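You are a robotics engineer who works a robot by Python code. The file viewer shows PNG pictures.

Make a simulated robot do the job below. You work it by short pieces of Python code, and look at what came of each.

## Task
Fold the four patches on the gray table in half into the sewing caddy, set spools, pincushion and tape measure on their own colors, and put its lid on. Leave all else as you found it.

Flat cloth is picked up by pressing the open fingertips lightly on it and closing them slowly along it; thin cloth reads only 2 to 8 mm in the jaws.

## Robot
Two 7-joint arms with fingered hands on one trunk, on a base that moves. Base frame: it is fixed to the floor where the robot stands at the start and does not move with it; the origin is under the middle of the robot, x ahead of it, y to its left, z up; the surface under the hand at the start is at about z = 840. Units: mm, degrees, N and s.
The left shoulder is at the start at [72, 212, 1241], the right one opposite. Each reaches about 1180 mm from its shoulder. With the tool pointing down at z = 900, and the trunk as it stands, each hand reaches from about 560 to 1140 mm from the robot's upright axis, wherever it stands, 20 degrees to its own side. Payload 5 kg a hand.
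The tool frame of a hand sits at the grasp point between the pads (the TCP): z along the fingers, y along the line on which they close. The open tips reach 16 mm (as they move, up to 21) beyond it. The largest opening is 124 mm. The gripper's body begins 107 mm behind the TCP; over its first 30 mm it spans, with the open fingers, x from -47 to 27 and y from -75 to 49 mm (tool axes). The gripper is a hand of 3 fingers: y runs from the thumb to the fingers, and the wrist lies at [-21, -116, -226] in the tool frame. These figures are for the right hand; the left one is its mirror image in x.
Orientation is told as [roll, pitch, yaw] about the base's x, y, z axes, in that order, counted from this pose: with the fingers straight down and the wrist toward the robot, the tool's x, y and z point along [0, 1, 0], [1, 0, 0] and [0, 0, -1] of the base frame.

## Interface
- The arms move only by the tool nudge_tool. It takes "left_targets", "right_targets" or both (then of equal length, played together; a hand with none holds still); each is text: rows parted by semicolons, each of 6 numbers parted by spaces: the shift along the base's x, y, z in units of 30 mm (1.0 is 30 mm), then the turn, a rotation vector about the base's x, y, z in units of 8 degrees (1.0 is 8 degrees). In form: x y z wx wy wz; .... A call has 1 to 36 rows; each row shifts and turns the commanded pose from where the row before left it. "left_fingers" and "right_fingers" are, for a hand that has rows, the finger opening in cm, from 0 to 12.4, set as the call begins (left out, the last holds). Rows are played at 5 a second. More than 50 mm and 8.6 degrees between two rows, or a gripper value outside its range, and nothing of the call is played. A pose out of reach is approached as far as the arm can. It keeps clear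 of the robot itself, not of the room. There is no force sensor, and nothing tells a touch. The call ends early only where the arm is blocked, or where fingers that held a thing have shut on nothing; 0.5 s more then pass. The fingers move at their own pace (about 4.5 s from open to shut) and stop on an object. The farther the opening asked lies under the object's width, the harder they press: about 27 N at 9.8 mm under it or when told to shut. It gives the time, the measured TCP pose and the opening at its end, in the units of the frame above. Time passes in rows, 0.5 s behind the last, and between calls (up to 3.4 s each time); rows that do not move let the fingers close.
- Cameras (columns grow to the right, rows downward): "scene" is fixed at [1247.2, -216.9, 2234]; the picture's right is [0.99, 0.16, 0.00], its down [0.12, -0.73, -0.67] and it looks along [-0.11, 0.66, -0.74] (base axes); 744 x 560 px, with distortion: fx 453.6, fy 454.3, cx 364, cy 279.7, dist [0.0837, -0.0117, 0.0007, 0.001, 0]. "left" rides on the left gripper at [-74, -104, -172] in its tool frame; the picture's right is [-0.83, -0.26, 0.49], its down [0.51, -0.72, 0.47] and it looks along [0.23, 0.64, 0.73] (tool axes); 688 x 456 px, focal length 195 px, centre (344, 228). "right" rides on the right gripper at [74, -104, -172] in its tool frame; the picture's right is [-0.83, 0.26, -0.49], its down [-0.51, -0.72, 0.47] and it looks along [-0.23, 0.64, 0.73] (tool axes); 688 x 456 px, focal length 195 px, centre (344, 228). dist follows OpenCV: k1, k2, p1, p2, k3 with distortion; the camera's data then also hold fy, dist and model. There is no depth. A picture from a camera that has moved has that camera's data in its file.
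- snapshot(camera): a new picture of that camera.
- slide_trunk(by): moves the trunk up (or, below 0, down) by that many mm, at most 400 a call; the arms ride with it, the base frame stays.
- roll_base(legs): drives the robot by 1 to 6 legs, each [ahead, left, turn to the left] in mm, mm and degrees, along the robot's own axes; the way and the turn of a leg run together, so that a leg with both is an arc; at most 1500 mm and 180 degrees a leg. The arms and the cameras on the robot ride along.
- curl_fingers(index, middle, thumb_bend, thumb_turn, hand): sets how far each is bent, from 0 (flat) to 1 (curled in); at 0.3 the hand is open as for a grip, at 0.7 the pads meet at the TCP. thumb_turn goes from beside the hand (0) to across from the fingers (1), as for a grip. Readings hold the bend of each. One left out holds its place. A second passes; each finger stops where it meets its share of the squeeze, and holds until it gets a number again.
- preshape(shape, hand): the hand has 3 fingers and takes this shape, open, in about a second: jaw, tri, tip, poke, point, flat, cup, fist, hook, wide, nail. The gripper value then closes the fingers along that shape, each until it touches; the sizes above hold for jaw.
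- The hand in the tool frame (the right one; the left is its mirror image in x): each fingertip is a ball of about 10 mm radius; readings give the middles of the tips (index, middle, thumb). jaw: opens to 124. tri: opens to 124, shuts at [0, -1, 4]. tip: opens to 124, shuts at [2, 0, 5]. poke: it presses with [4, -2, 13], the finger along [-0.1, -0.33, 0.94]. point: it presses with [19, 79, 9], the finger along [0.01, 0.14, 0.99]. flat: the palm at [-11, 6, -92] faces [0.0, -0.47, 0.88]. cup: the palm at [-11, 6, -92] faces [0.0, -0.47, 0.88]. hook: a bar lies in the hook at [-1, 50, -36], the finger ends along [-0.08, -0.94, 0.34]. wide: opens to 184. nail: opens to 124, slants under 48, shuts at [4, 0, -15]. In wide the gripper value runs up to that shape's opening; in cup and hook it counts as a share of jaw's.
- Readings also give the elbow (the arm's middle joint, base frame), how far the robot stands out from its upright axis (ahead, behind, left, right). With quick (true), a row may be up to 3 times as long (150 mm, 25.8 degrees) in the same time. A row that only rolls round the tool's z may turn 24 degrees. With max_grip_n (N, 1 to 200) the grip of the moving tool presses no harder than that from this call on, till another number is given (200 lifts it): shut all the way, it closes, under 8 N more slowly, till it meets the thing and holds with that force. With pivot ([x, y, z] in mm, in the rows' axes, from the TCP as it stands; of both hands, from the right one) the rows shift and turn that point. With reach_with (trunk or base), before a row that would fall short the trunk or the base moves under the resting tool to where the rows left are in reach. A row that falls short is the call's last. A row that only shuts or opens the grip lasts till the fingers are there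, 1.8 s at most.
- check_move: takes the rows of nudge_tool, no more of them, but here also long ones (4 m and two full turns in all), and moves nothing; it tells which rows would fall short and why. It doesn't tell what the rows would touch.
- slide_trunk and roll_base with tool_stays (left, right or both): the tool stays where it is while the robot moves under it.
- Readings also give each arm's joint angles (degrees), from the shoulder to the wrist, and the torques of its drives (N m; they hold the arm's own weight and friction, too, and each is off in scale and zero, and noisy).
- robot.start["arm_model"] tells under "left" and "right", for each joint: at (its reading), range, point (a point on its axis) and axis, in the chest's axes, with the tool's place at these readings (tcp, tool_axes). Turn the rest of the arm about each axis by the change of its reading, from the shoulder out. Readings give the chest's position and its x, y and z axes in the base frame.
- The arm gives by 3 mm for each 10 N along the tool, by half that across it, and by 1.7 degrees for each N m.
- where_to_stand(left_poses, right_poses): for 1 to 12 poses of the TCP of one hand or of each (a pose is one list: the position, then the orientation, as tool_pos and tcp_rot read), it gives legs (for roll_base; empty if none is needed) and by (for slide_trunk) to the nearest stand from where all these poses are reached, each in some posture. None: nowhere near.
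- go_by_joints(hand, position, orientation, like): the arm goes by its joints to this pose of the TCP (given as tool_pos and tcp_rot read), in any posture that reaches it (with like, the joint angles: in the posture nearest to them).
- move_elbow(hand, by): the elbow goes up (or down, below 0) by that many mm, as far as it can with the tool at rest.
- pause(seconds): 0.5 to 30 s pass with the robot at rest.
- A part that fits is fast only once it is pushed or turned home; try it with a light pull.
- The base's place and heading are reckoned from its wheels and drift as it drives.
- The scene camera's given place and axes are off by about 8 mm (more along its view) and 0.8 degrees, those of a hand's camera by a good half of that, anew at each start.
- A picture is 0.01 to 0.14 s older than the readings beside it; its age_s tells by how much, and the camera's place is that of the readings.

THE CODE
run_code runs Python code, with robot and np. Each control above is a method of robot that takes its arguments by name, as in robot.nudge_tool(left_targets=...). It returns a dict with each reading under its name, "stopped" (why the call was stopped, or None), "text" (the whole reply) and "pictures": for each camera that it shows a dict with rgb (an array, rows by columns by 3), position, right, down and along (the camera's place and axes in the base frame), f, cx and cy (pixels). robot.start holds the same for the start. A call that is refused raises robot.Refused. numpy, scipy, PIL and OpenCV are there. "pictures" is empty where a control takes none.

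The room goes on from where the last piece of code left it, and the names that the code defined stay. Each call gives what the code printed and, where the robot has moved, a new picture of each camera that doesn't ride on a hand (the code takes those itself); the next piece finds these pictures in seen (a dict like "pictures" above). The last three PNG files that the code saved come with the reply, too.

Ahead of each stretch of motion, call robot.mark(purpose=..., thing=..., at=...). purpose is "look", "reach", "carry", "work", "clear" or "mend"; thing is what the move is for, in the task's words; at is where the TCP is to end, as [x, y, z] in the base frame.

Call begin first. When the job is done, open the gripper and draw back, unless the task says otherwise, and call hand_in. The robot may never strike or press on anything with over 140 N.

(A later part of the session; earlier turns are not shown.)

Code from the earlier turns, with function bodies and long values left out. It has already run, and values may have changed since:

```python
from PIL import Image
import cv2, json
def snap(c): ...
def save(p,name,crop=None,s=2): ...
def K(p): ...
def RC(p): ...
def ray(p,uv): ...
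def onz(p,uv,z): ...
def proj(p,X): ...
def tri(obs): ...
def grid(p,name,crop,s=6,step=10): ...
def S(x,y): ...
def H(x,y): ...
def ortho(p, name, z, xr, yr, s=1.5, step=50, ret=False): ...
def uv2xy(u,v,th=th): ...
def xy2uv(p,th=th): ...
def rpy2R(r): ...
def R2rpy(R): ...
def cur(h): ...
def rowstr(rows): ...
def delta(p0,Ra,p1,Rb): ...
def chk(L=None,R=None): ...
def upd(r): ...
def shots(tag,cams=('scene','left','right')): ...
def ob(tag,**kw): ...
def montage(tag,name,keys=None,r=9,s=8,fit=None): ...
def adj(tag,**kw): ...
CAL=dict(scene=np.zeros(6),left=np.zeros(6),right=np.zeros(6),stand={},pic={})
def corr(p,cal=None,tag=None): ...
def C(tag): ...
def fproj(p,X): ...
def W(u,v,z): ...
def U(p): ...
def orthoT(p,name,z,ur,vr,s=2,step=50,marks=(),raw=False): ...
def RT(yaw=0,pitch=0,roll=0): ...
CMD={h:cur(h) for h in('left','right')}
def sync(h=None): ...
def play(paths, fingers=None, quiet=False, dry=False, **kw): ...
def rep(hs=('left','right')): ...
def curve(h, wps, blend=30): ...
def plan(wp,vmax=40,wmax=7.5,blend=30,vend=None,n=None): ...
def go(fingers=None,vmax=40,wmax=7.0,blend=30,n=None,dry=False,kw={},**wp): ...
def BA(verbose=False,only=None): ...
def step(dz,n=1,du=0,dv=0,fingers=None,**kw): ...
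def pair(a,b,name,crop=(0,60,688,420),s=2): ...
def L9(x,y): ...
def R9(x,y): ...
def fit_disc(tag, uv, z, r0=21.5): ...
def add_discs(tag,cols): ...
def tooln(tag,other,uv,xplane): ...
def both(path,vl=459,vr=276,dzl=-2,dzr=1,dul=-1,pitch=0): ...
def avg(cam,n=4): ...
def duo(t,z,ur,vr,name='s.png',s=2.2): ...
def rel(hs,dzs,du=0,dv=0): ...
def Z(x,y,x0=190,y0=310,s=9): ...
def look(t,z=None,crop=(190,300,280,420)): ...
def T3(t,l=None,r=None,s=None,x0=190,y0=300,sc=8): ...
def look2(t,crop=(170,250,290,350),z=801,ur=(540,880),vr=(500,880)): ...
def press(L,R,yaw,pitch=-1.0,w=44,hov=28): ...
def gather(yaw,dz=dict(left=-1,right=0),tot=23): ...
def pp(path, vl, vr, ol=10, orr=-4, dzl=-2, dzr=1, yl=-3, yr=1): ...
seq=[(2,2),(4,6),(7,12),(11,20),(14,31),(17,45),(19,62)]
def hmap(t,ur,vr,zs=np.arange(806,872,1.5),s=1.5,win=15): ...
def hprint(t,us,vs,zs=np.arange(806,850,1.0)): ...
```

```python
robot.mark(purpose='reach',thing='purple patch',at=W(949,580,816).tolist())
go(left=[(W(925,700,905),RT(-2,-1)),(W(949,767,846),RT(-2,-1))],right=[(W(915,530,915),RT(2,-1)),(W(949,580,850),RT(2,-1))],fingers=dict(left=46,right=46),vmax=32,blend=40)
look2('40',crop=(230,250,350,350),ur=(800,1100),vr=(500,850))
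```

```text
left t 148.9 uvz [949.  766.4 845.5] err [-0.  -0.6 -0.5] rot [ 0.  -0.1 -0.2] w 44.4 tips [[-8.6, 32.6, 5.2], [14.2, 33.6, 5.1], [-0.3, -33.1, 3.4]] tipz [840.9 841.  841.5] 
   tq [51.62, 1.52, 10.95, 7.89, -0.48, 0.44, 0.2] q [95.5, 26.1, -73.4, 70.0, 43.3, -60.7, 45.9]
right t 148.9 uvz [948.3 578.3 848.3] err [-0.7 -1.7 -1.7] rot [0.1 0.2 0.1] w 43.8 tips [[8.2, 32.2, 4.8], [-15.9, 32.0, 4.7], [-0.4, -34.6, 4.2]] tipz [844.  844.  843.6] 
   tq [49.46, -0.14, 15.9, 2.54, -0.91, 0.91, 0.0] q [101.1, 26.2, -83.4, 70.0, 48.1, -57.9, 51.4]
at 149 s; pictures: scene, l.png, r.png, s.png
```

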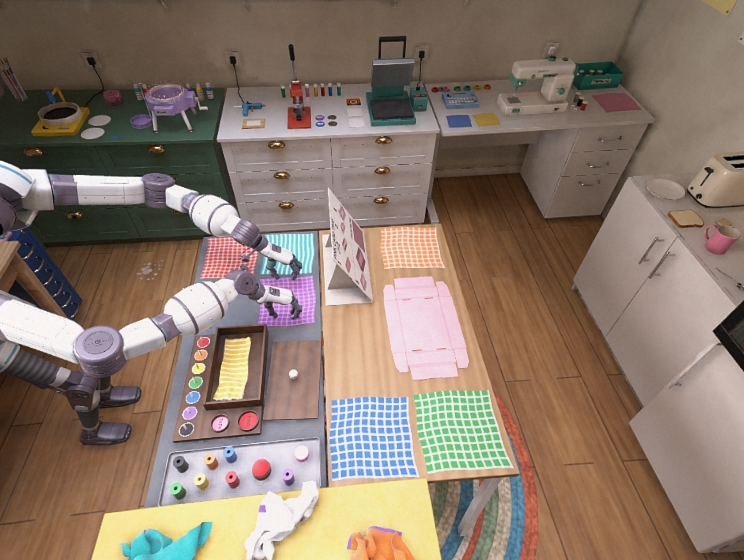

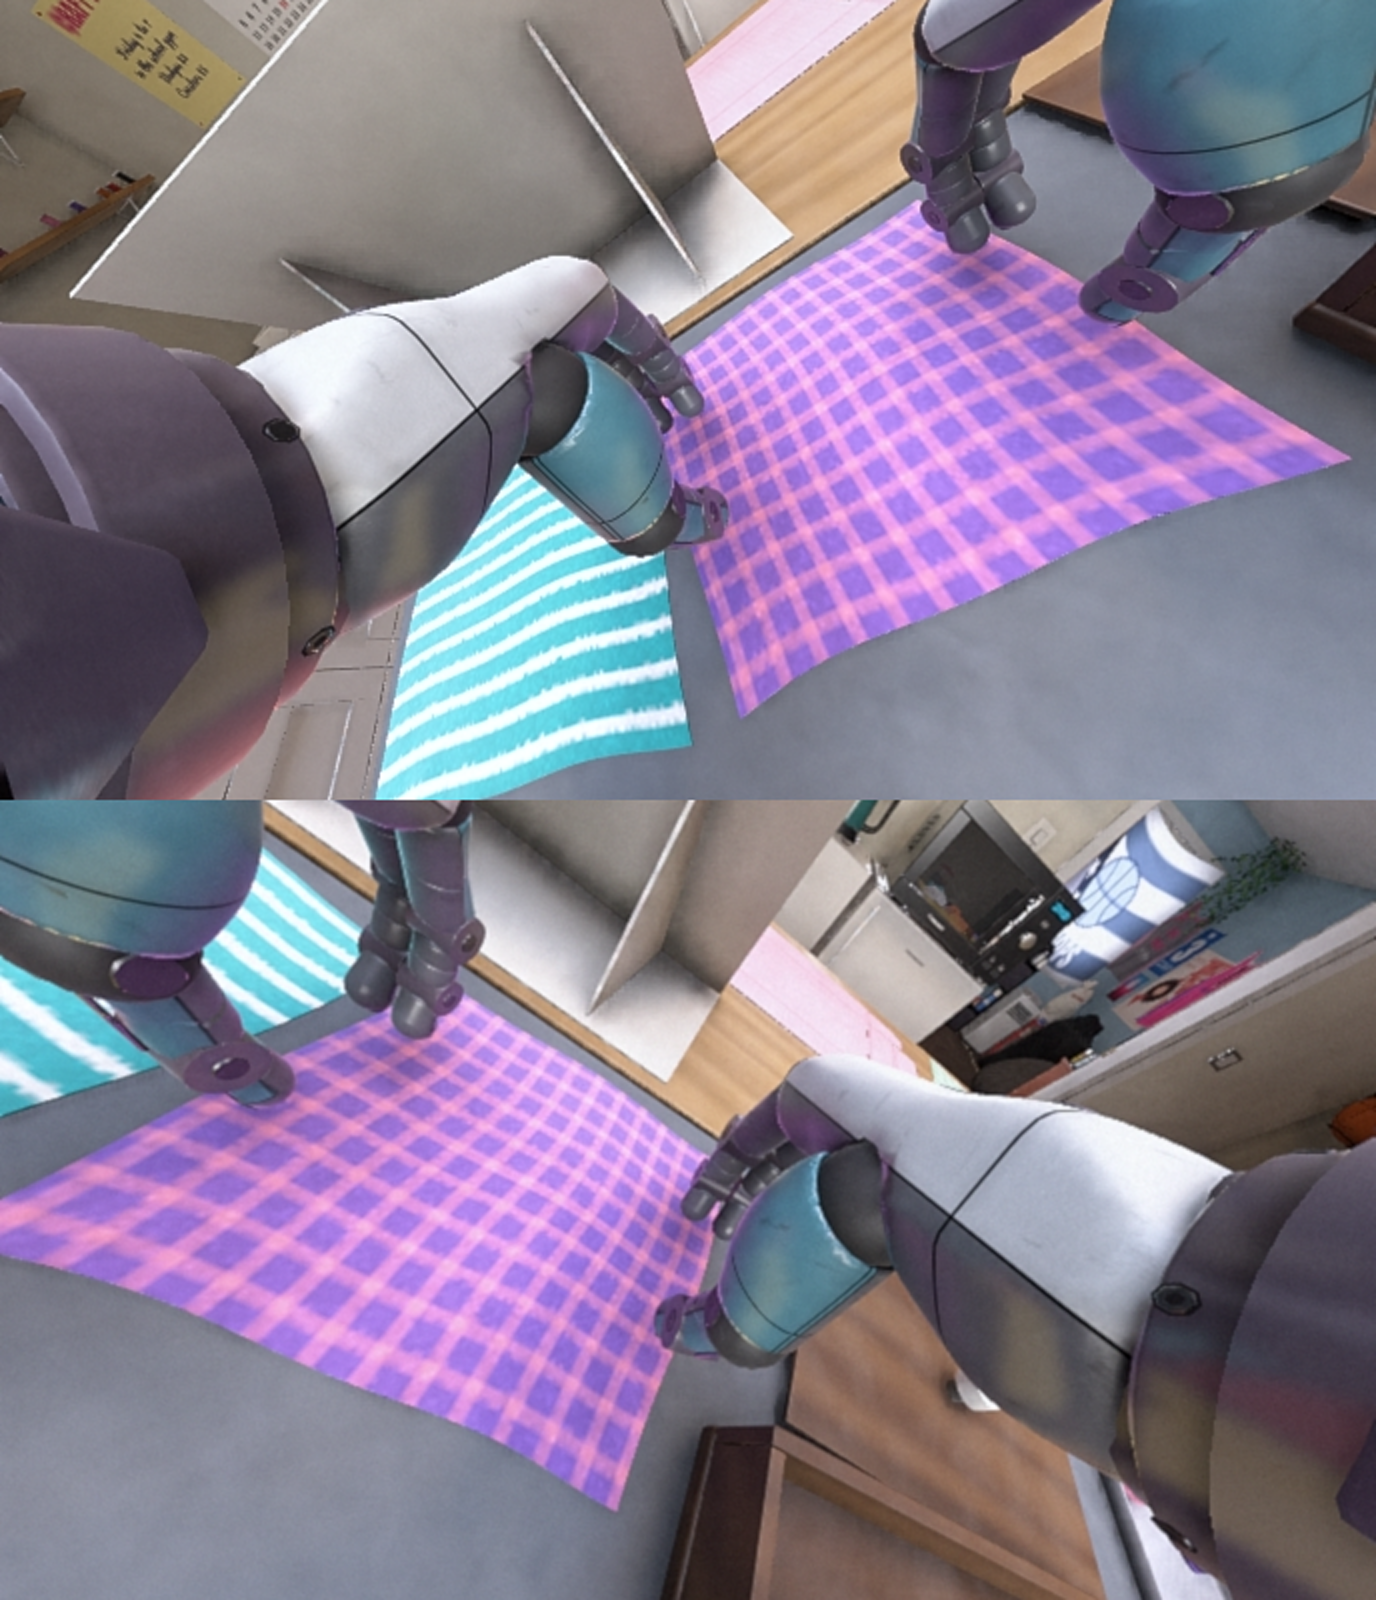

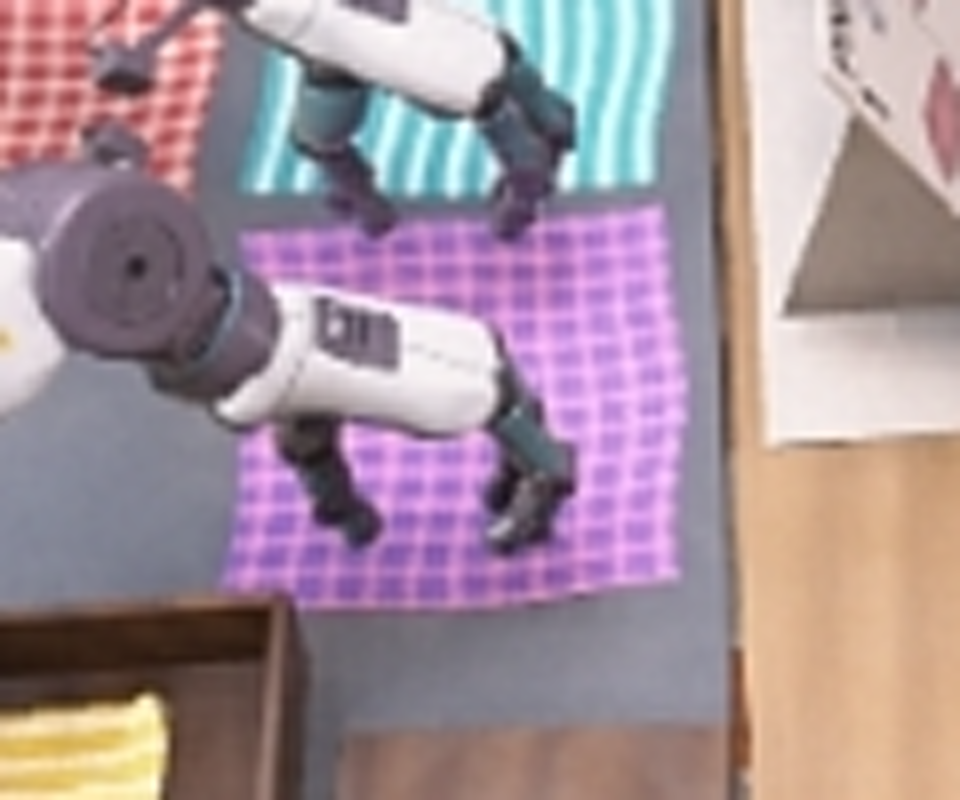

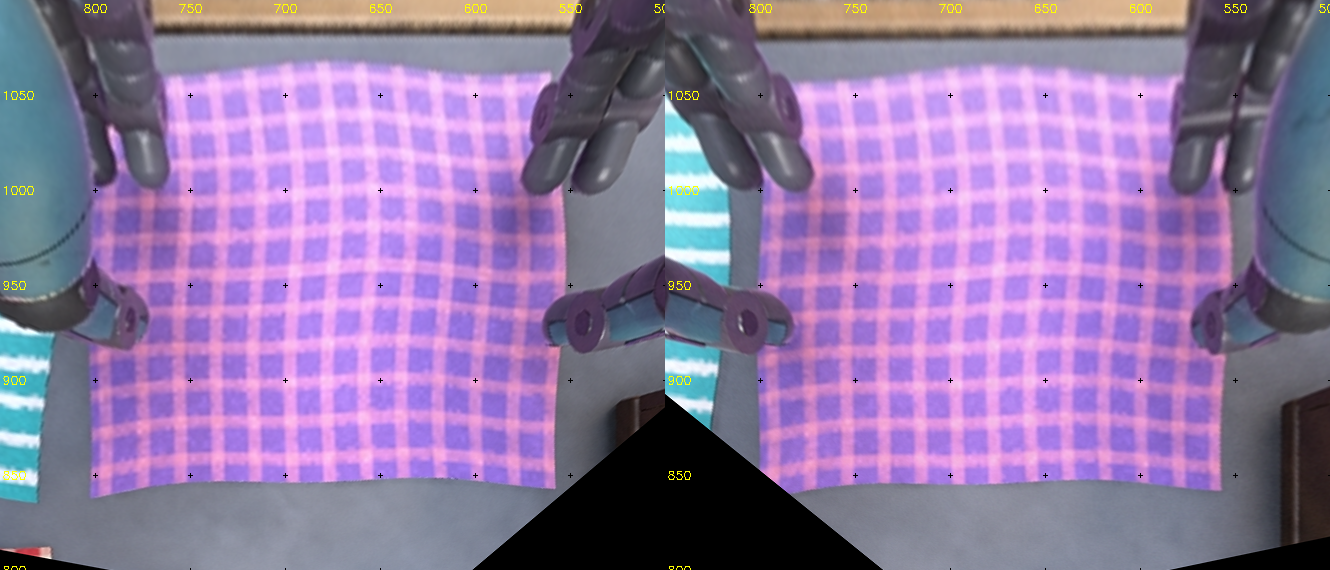

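```python
oL=U(CAL['pic']['2l'][:3]);oR=U(CAL['pic']['2r'][:3]);print(oL,oR)
robot.mark(purpose='reach',thing='purple patch',at=W(953-oR[0],582,816).tolist())
go(left=[(W(952-oL[0],768,811),RT(-2,-1))],right=[(W(953.5-oR[0],583,816),RT(2,-1))],vmax=10)
```

```text
[0.6 1.3 1.5] [-0.7 -0.4 -1.9]
left t 150.5 uvz [950.6 766.9 814.4] err [-0.8 -1.1  3.4] rot [ 0.  -0.1 -0.2] w 44.8 tips [[-8.6, 32.6, 5.2], [16.8, 33.3, 4.5], [-0.3, -33.1, 3.4]] tipz [809.8 810.5 810.4] 
   tq [45.42, 0.05, 8.71, 6.58, -0.02, 0.07, 0.04] q [93.6, 25.1, -73.5, 67.4, 42.2, -58.2, 45.4]
right t 150.5 uvz [952.6 580.6 819.9] err [-1.6 -2.4  3.9] rot [0.2 0.5 0.1] w 44.8 tips [[8.2, 32.2, 4.8], [-15.9, 32.0, 4.7], [-1.0, -33.8, 4.4]] tipz [815.5 815.5 815.1] 
   tq [41.79, -1.26, 11.09, 1.83, -0.2, 0.64, -0.06] q [99.8, 24.6, -84.3, 66.6, 47.9, -55.4, 51.0]
at 150 s; pictures: scene
```

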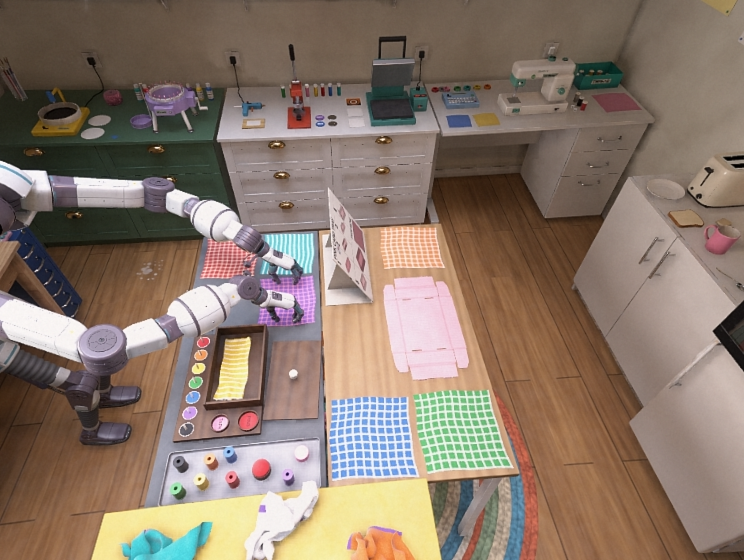

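```python
def shut(dz=dict(left=-1.2,right=-0.3),n=11):
    return play({h:[(CMD[h][0]+W(0.03*(i+1),0,dz[h]*min(1,(i+1)/4)),CMD[h][1]) for i in range(n)] for h in dz},{h:0 for h in dz})
robot.mark(purpose='work',thing='purple patch',at=CMD['right'][0].tolist())
shut()
look2('41',crop=(230,250,350,350),ur=(800,1100),vr=(500,850))
```

```text
left t 155.4 uvz [949.8 767.5 812.8] err [-1.9 -0.5  3. ] rot [ 0.  -0.2 -0.2] w 0.0 tips [[-8.5, -1.6, 3.5], [15.2, -4.2, 1.5], [0.9, -12.7, 2.4]] tipz [809.3 811.2 810.1] 
   tq [47.48, 1.4, 9.55, 6.86, -0.48, 0.22, 0.09] q [93.5, 25.1, -73.5, 67.5, 42.0, -58.1, 45.6]
right t 155.4 uvz [952.2 583.4 820. ] err [-2.3  0.4  4.3] rot [0.4 0.2 0.2] w 0.0 tips [[9.1, 2.3, 5.1], [-14.8, 10.6, 2.6], [-2.7, -7.1, 2.9]] tipz [815.  817.5 817. ] 
   tq [43.72, 3.8, 11.43, -1.07, -1.38, 0.11, -0.22] q [99.8, 24.7, -84.2, 66.9, 47.5, -55.3, 51.4]
at 155 s; pictures: scene, l.png, r.png, s.png
```

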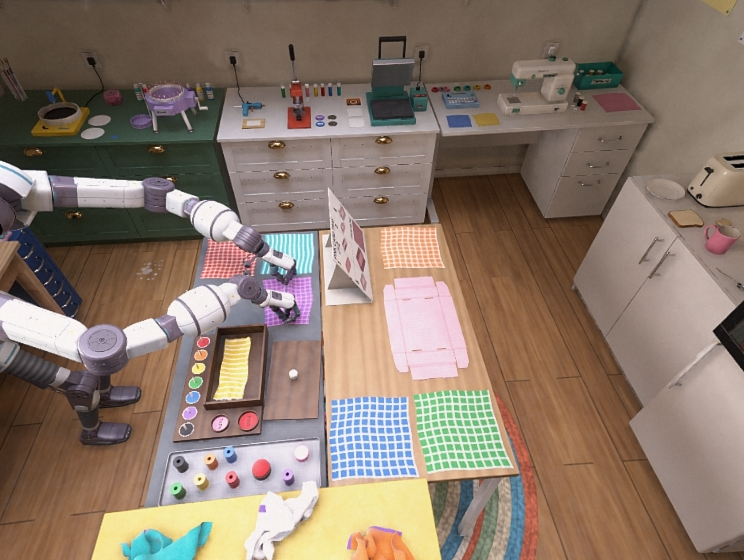

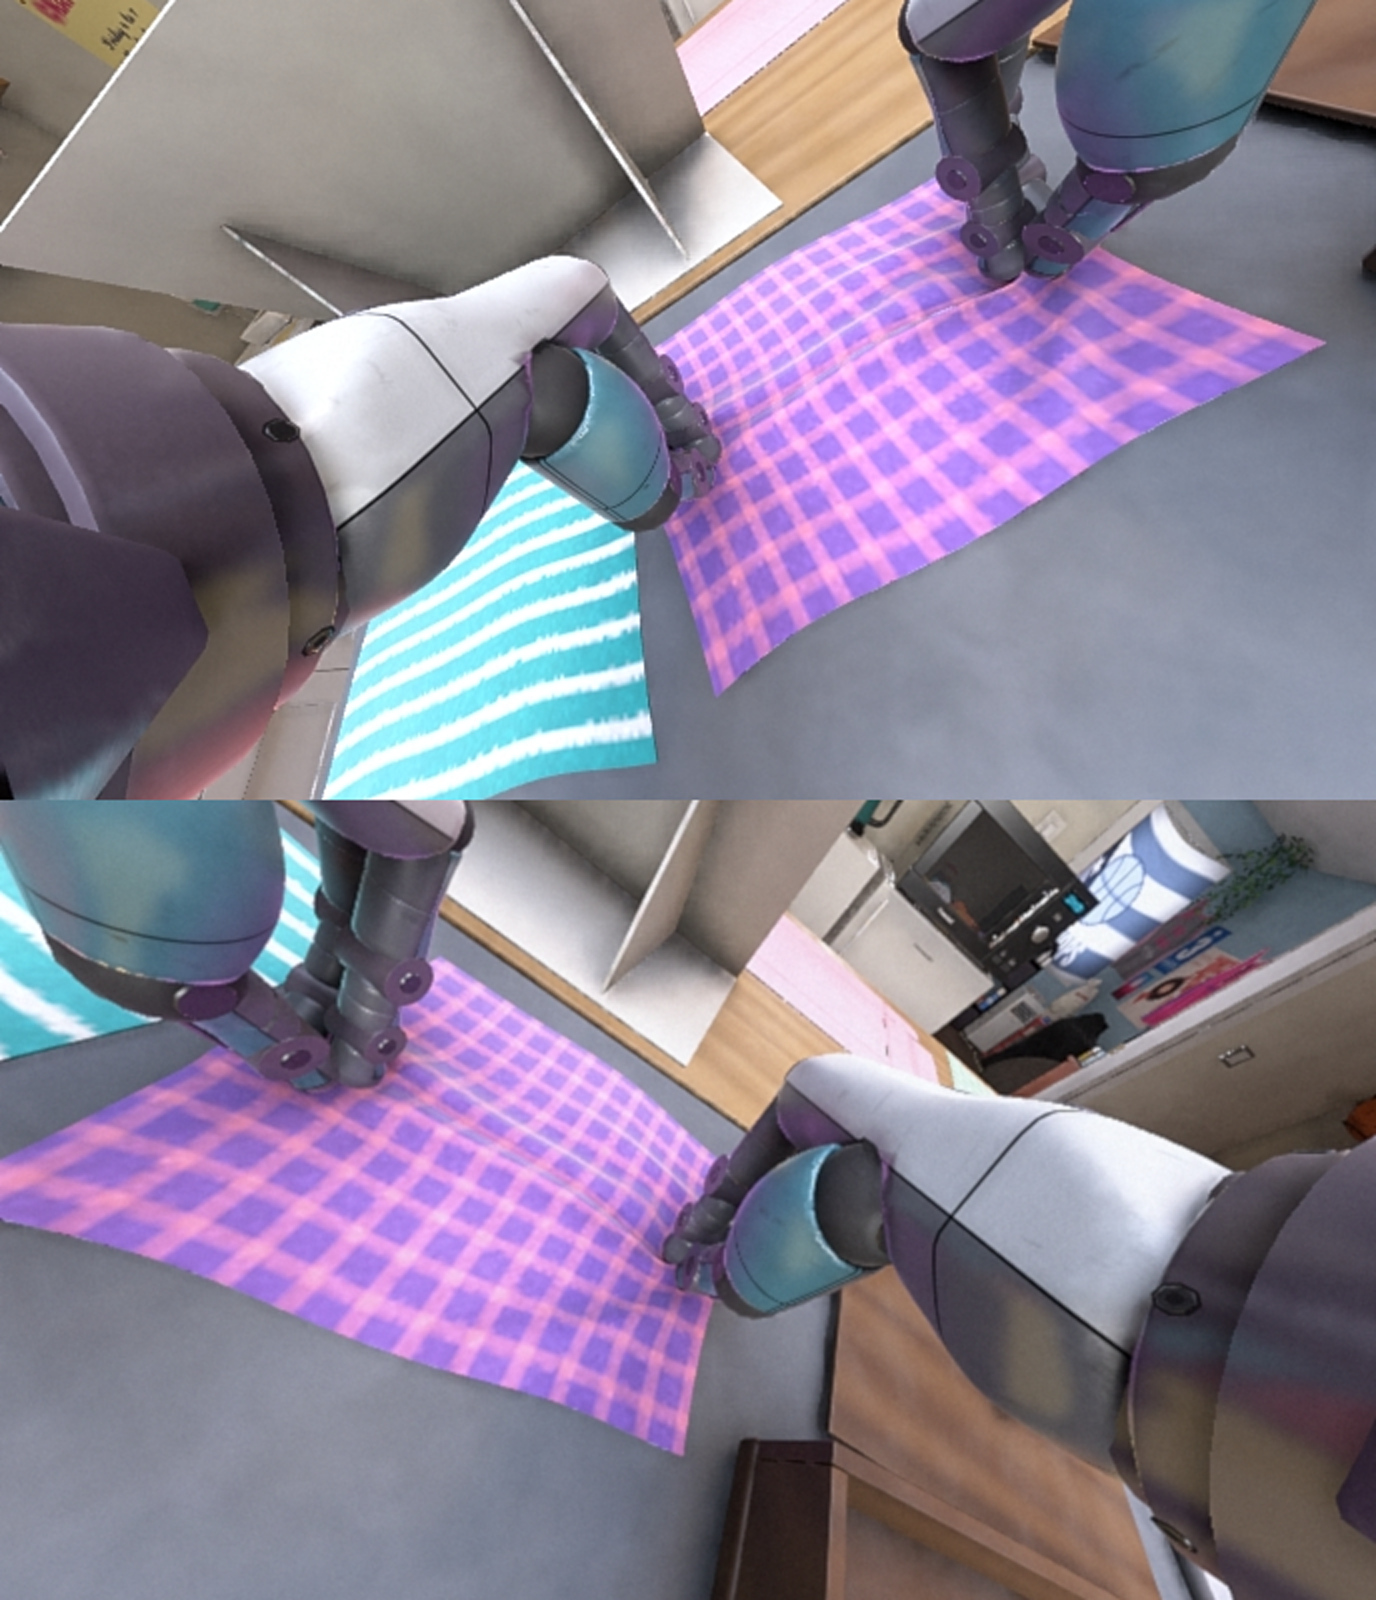

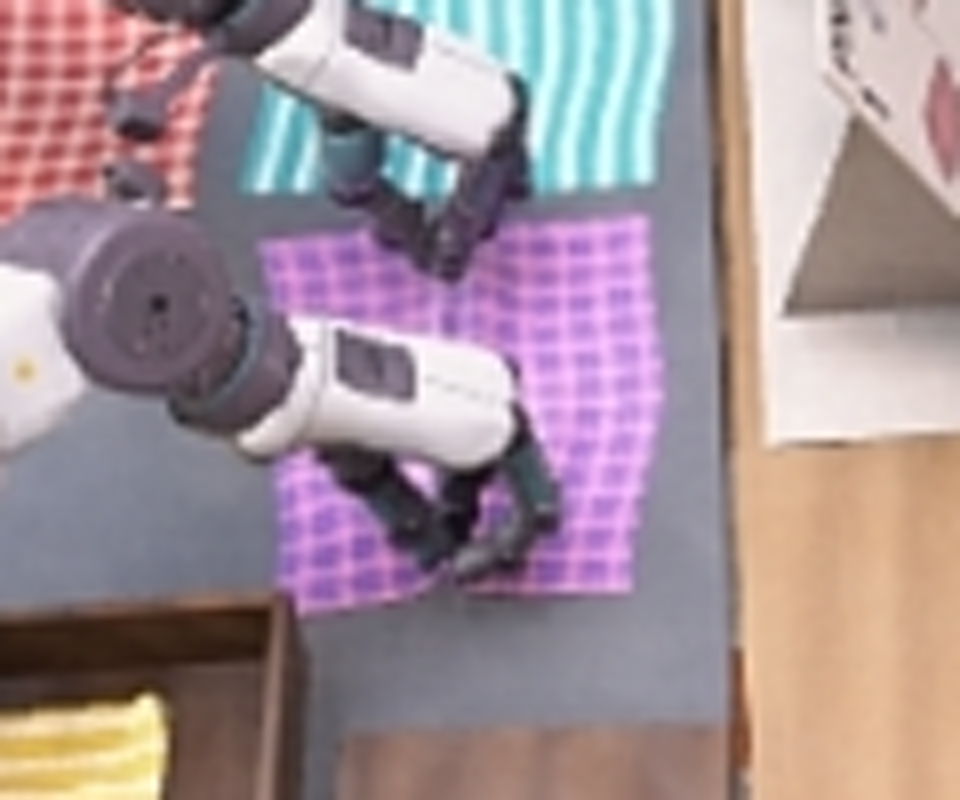

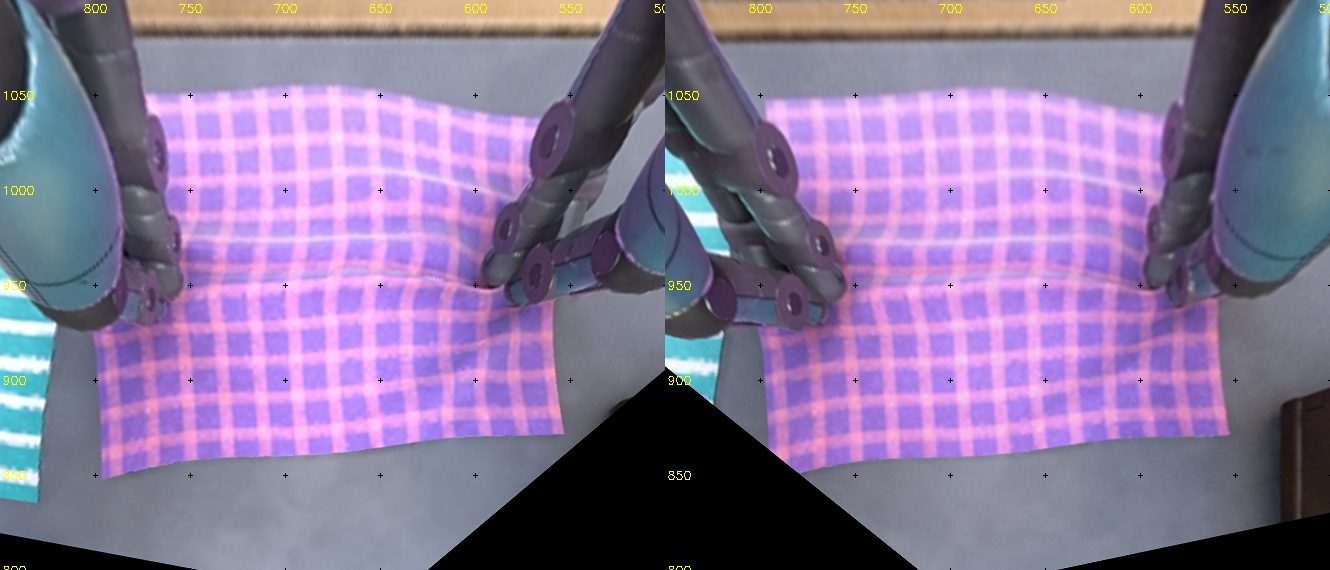

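```python
robot.mark(purpose='carry',thing='purple patch',at=W(954,583,860).tolist())
play(rel(['left','right'],[5,11,19,30,42]))
look2('42',crop=(230,250,350,350),ur=(800,1100),vr=(500,850))
```

```text
left t 156.9 uvz [951.  767.3 851.5] err [-0.7 -0.7 -0.3] rot [ 0.  -0.2 -0.2] w 1.8 tips [[-8.8, 2.3, 3.2], [14.8, -0.6, 2.0], [1.0, -9.7, 1.3]] tipz [848.3 849.5 850. ] 
   tq [50.95, 1.75, 12.14, 7.27, -0.51, 0.53, 0.1] q [96.1, 26.1, -73.7, 69.8, 43.9, -60.8, 45.7]
right t 156.9 uvz [952.7 580.9 856.5] err [-1.9 -2.1 -1.2] rot [0.1 0.2 0.1] w 0.0 tips [[9.5, -0.1, 3.8], [-15.2, 11.7, 3.1], [-3.4, -5.2, 3.0]] tipz [852.7 853.5 853.4] 
   tq [49.64, -0.67, 15.94, 2.51, -0.77, 0.91, 0.02] q [101.7, 25.7, -83.2, 69.2, 48.7, -58.2, 50.8]
at 157 s; pictures: scene, l.png, r.png, s.png
```

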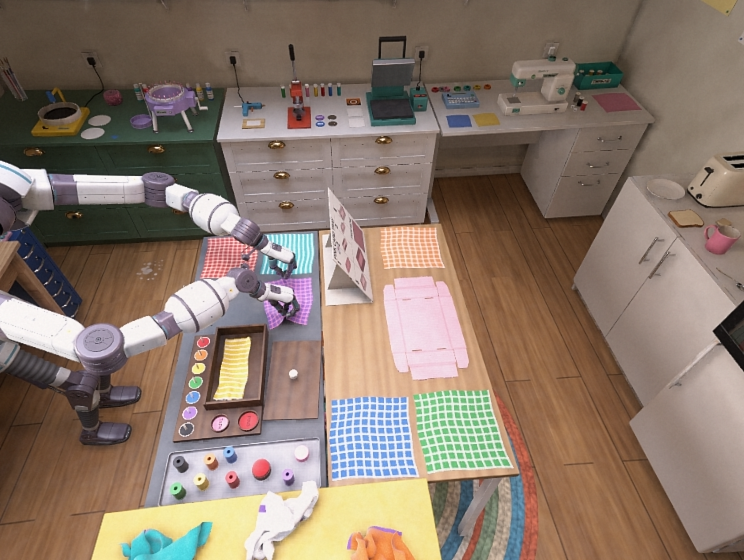

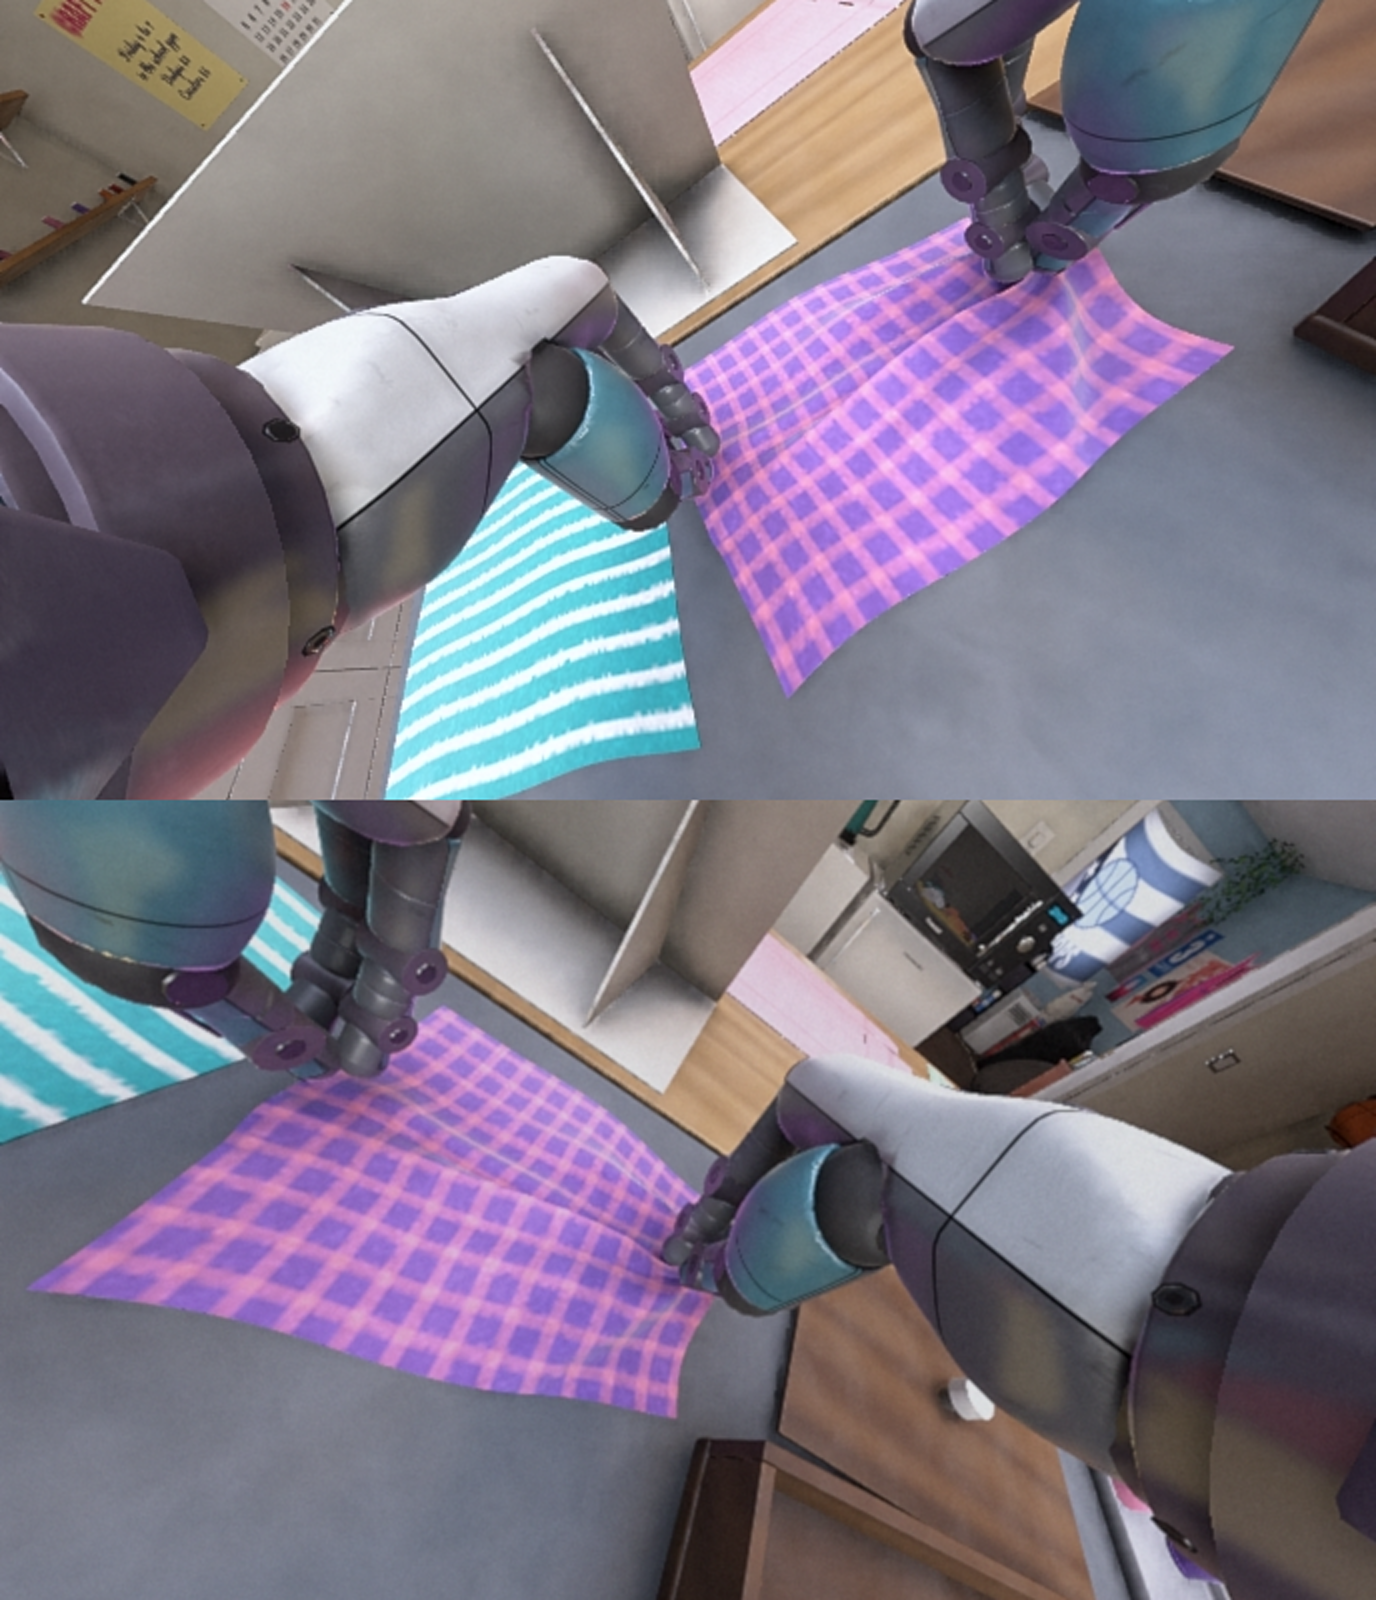

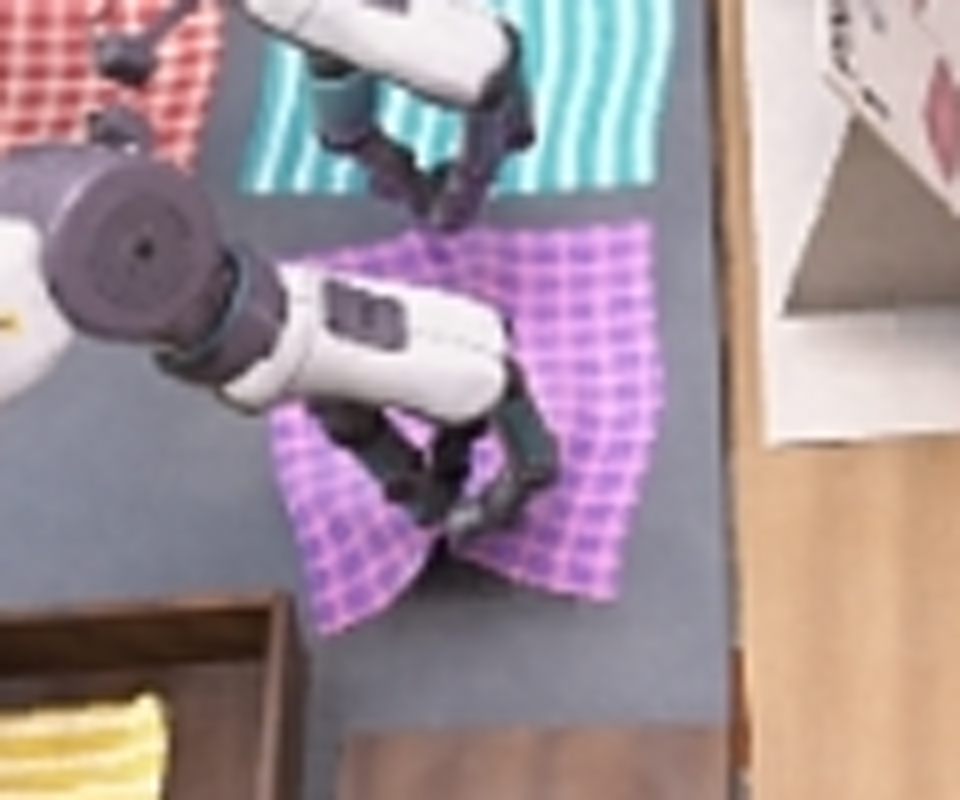

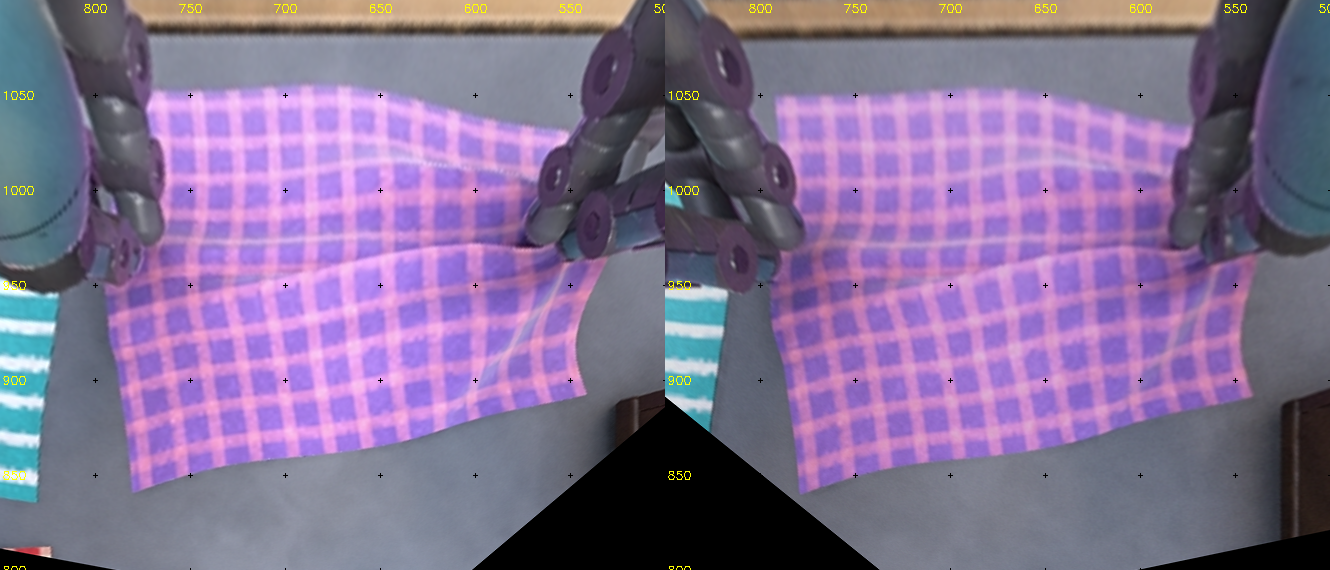

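```python
robot.mark(purpose='mend',thing='purple patch',at=W(947,761,808).tolist())
p0=U(CMD['left'][0]);p1=np.array([947,761,807.5])
fr=[.02,.05,.1,.17,.27,.4,.56,.72,.86,.95,1]
play({'left':[(W(*(p0+(p1-p0)*np.array([min(1,2*f),min(1,2*f),f]))),RT(-2-2*min(1,2*f),-1)) for f in fr]},dict(left=46))
look2('43',crop=(230,250,350,350),ur=(800,1100),vr=(500,850))
```

```text
left t 159.4 uvz [946.1 759.2 814.5] err [-0.9 -1.8  7. ] rot [-0.   0.2  0.1] w 46.5 tips [[-7.8, 32.0, 4.6], [16.0, 33.0, 4.3], [1.1, -33.6, 3.1]] tipz [810.3 810.7 810.9] 
   tq [39.06, 0.95, 5.74, 4.93, 0.14, -0.24, 0.08] q [93.7, 25.0, -73.7, 67.9, 43.0, -58.0, 44.1]
at 159 s; pictures: scene, l.png, r.png, s.png
```

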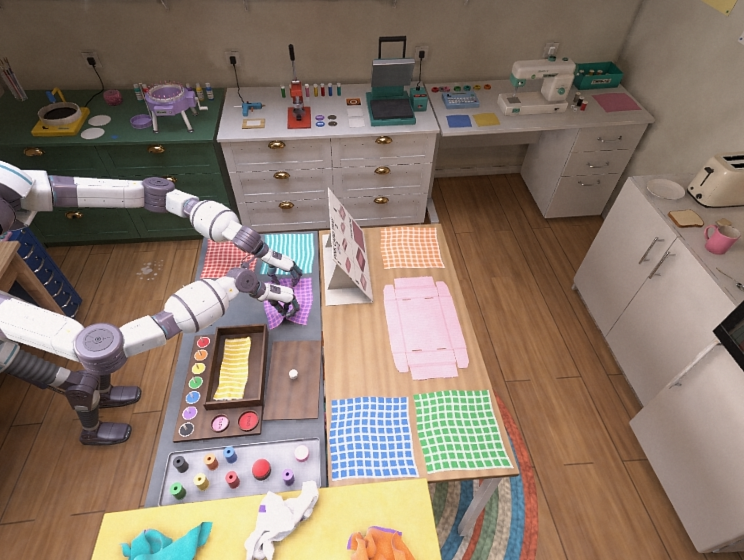

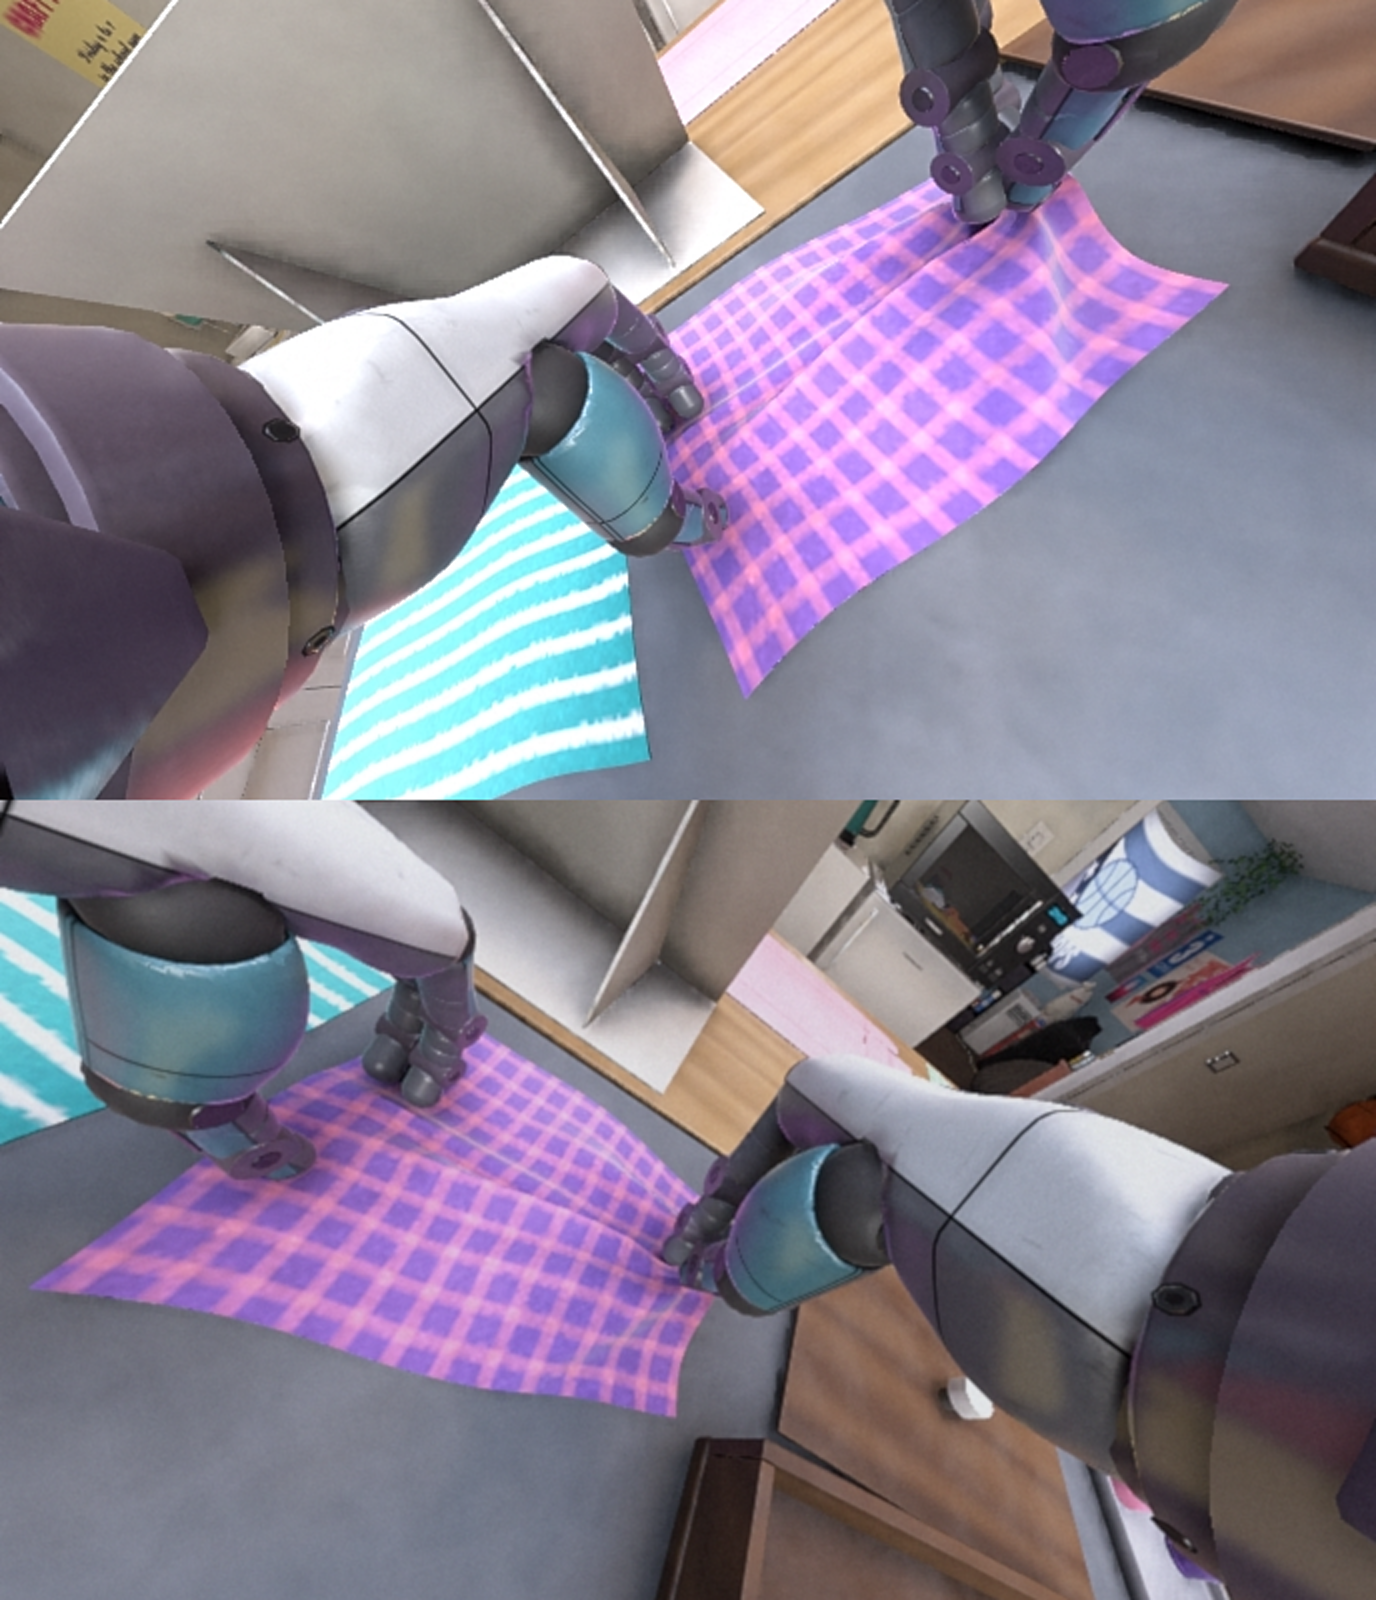

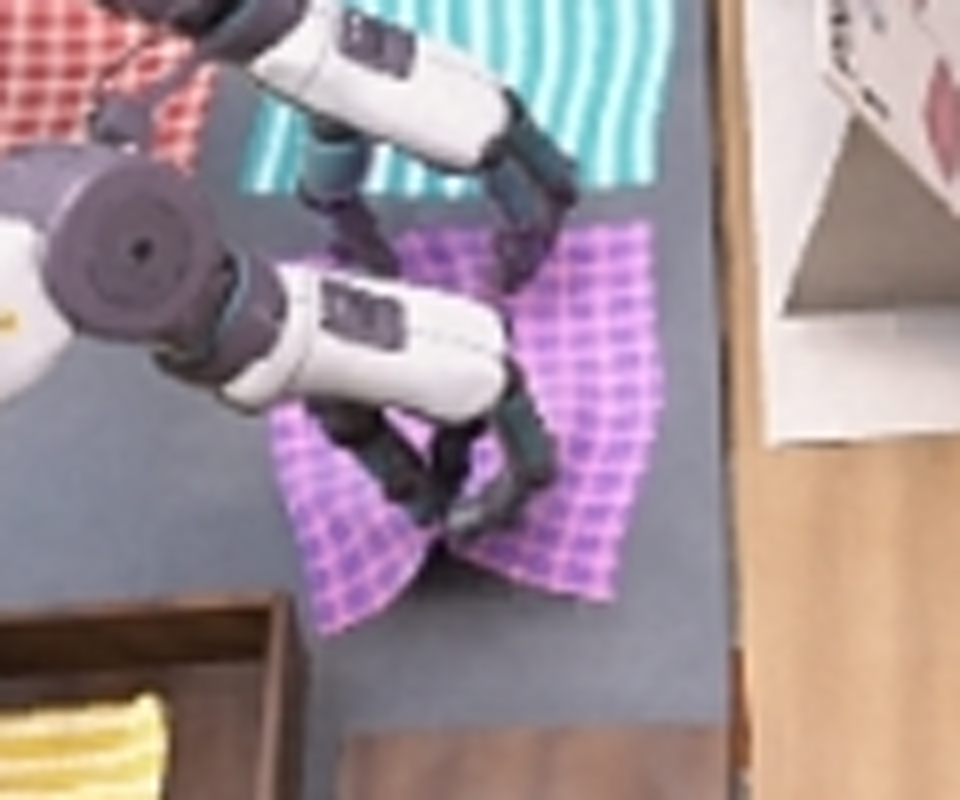

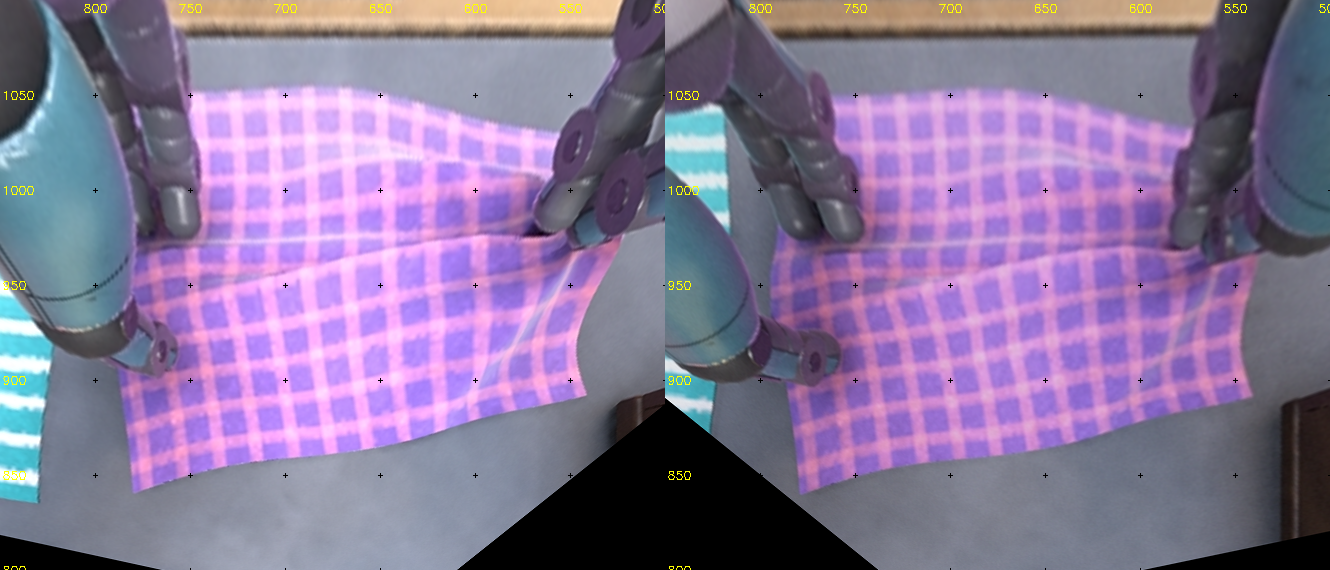

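```python
robot.mark(purpose='mend',thing='purple patch',at=CMD['left'][0].tolist())
shut(dict(left=-0.3))
look2('44',crop=(230,250,350,350),ur=(800,1100),vr=(500,850))
```

```text
left t 164.2 uvz [945.9 757.2 812.6] err [-1.4 -3.8  5.4] rot [-0.1 -0.1 -0. ] w 0.0 tips [[-9.1, -3.8, 2.5], [16.0, 1.2, 2.2], [1.5, -13.5, 2.3]] tipz [810.  810.4 810. ] 
   tq [42.11, 4.41, 6.91, 3.56, -0.61, -0.66, 0.0] q [93.5, 25.0, -73.8, 68.2, 42.5, -57.7, 44.5]
at 164 s; pictures: scene, l.png, r.png, s.png
```

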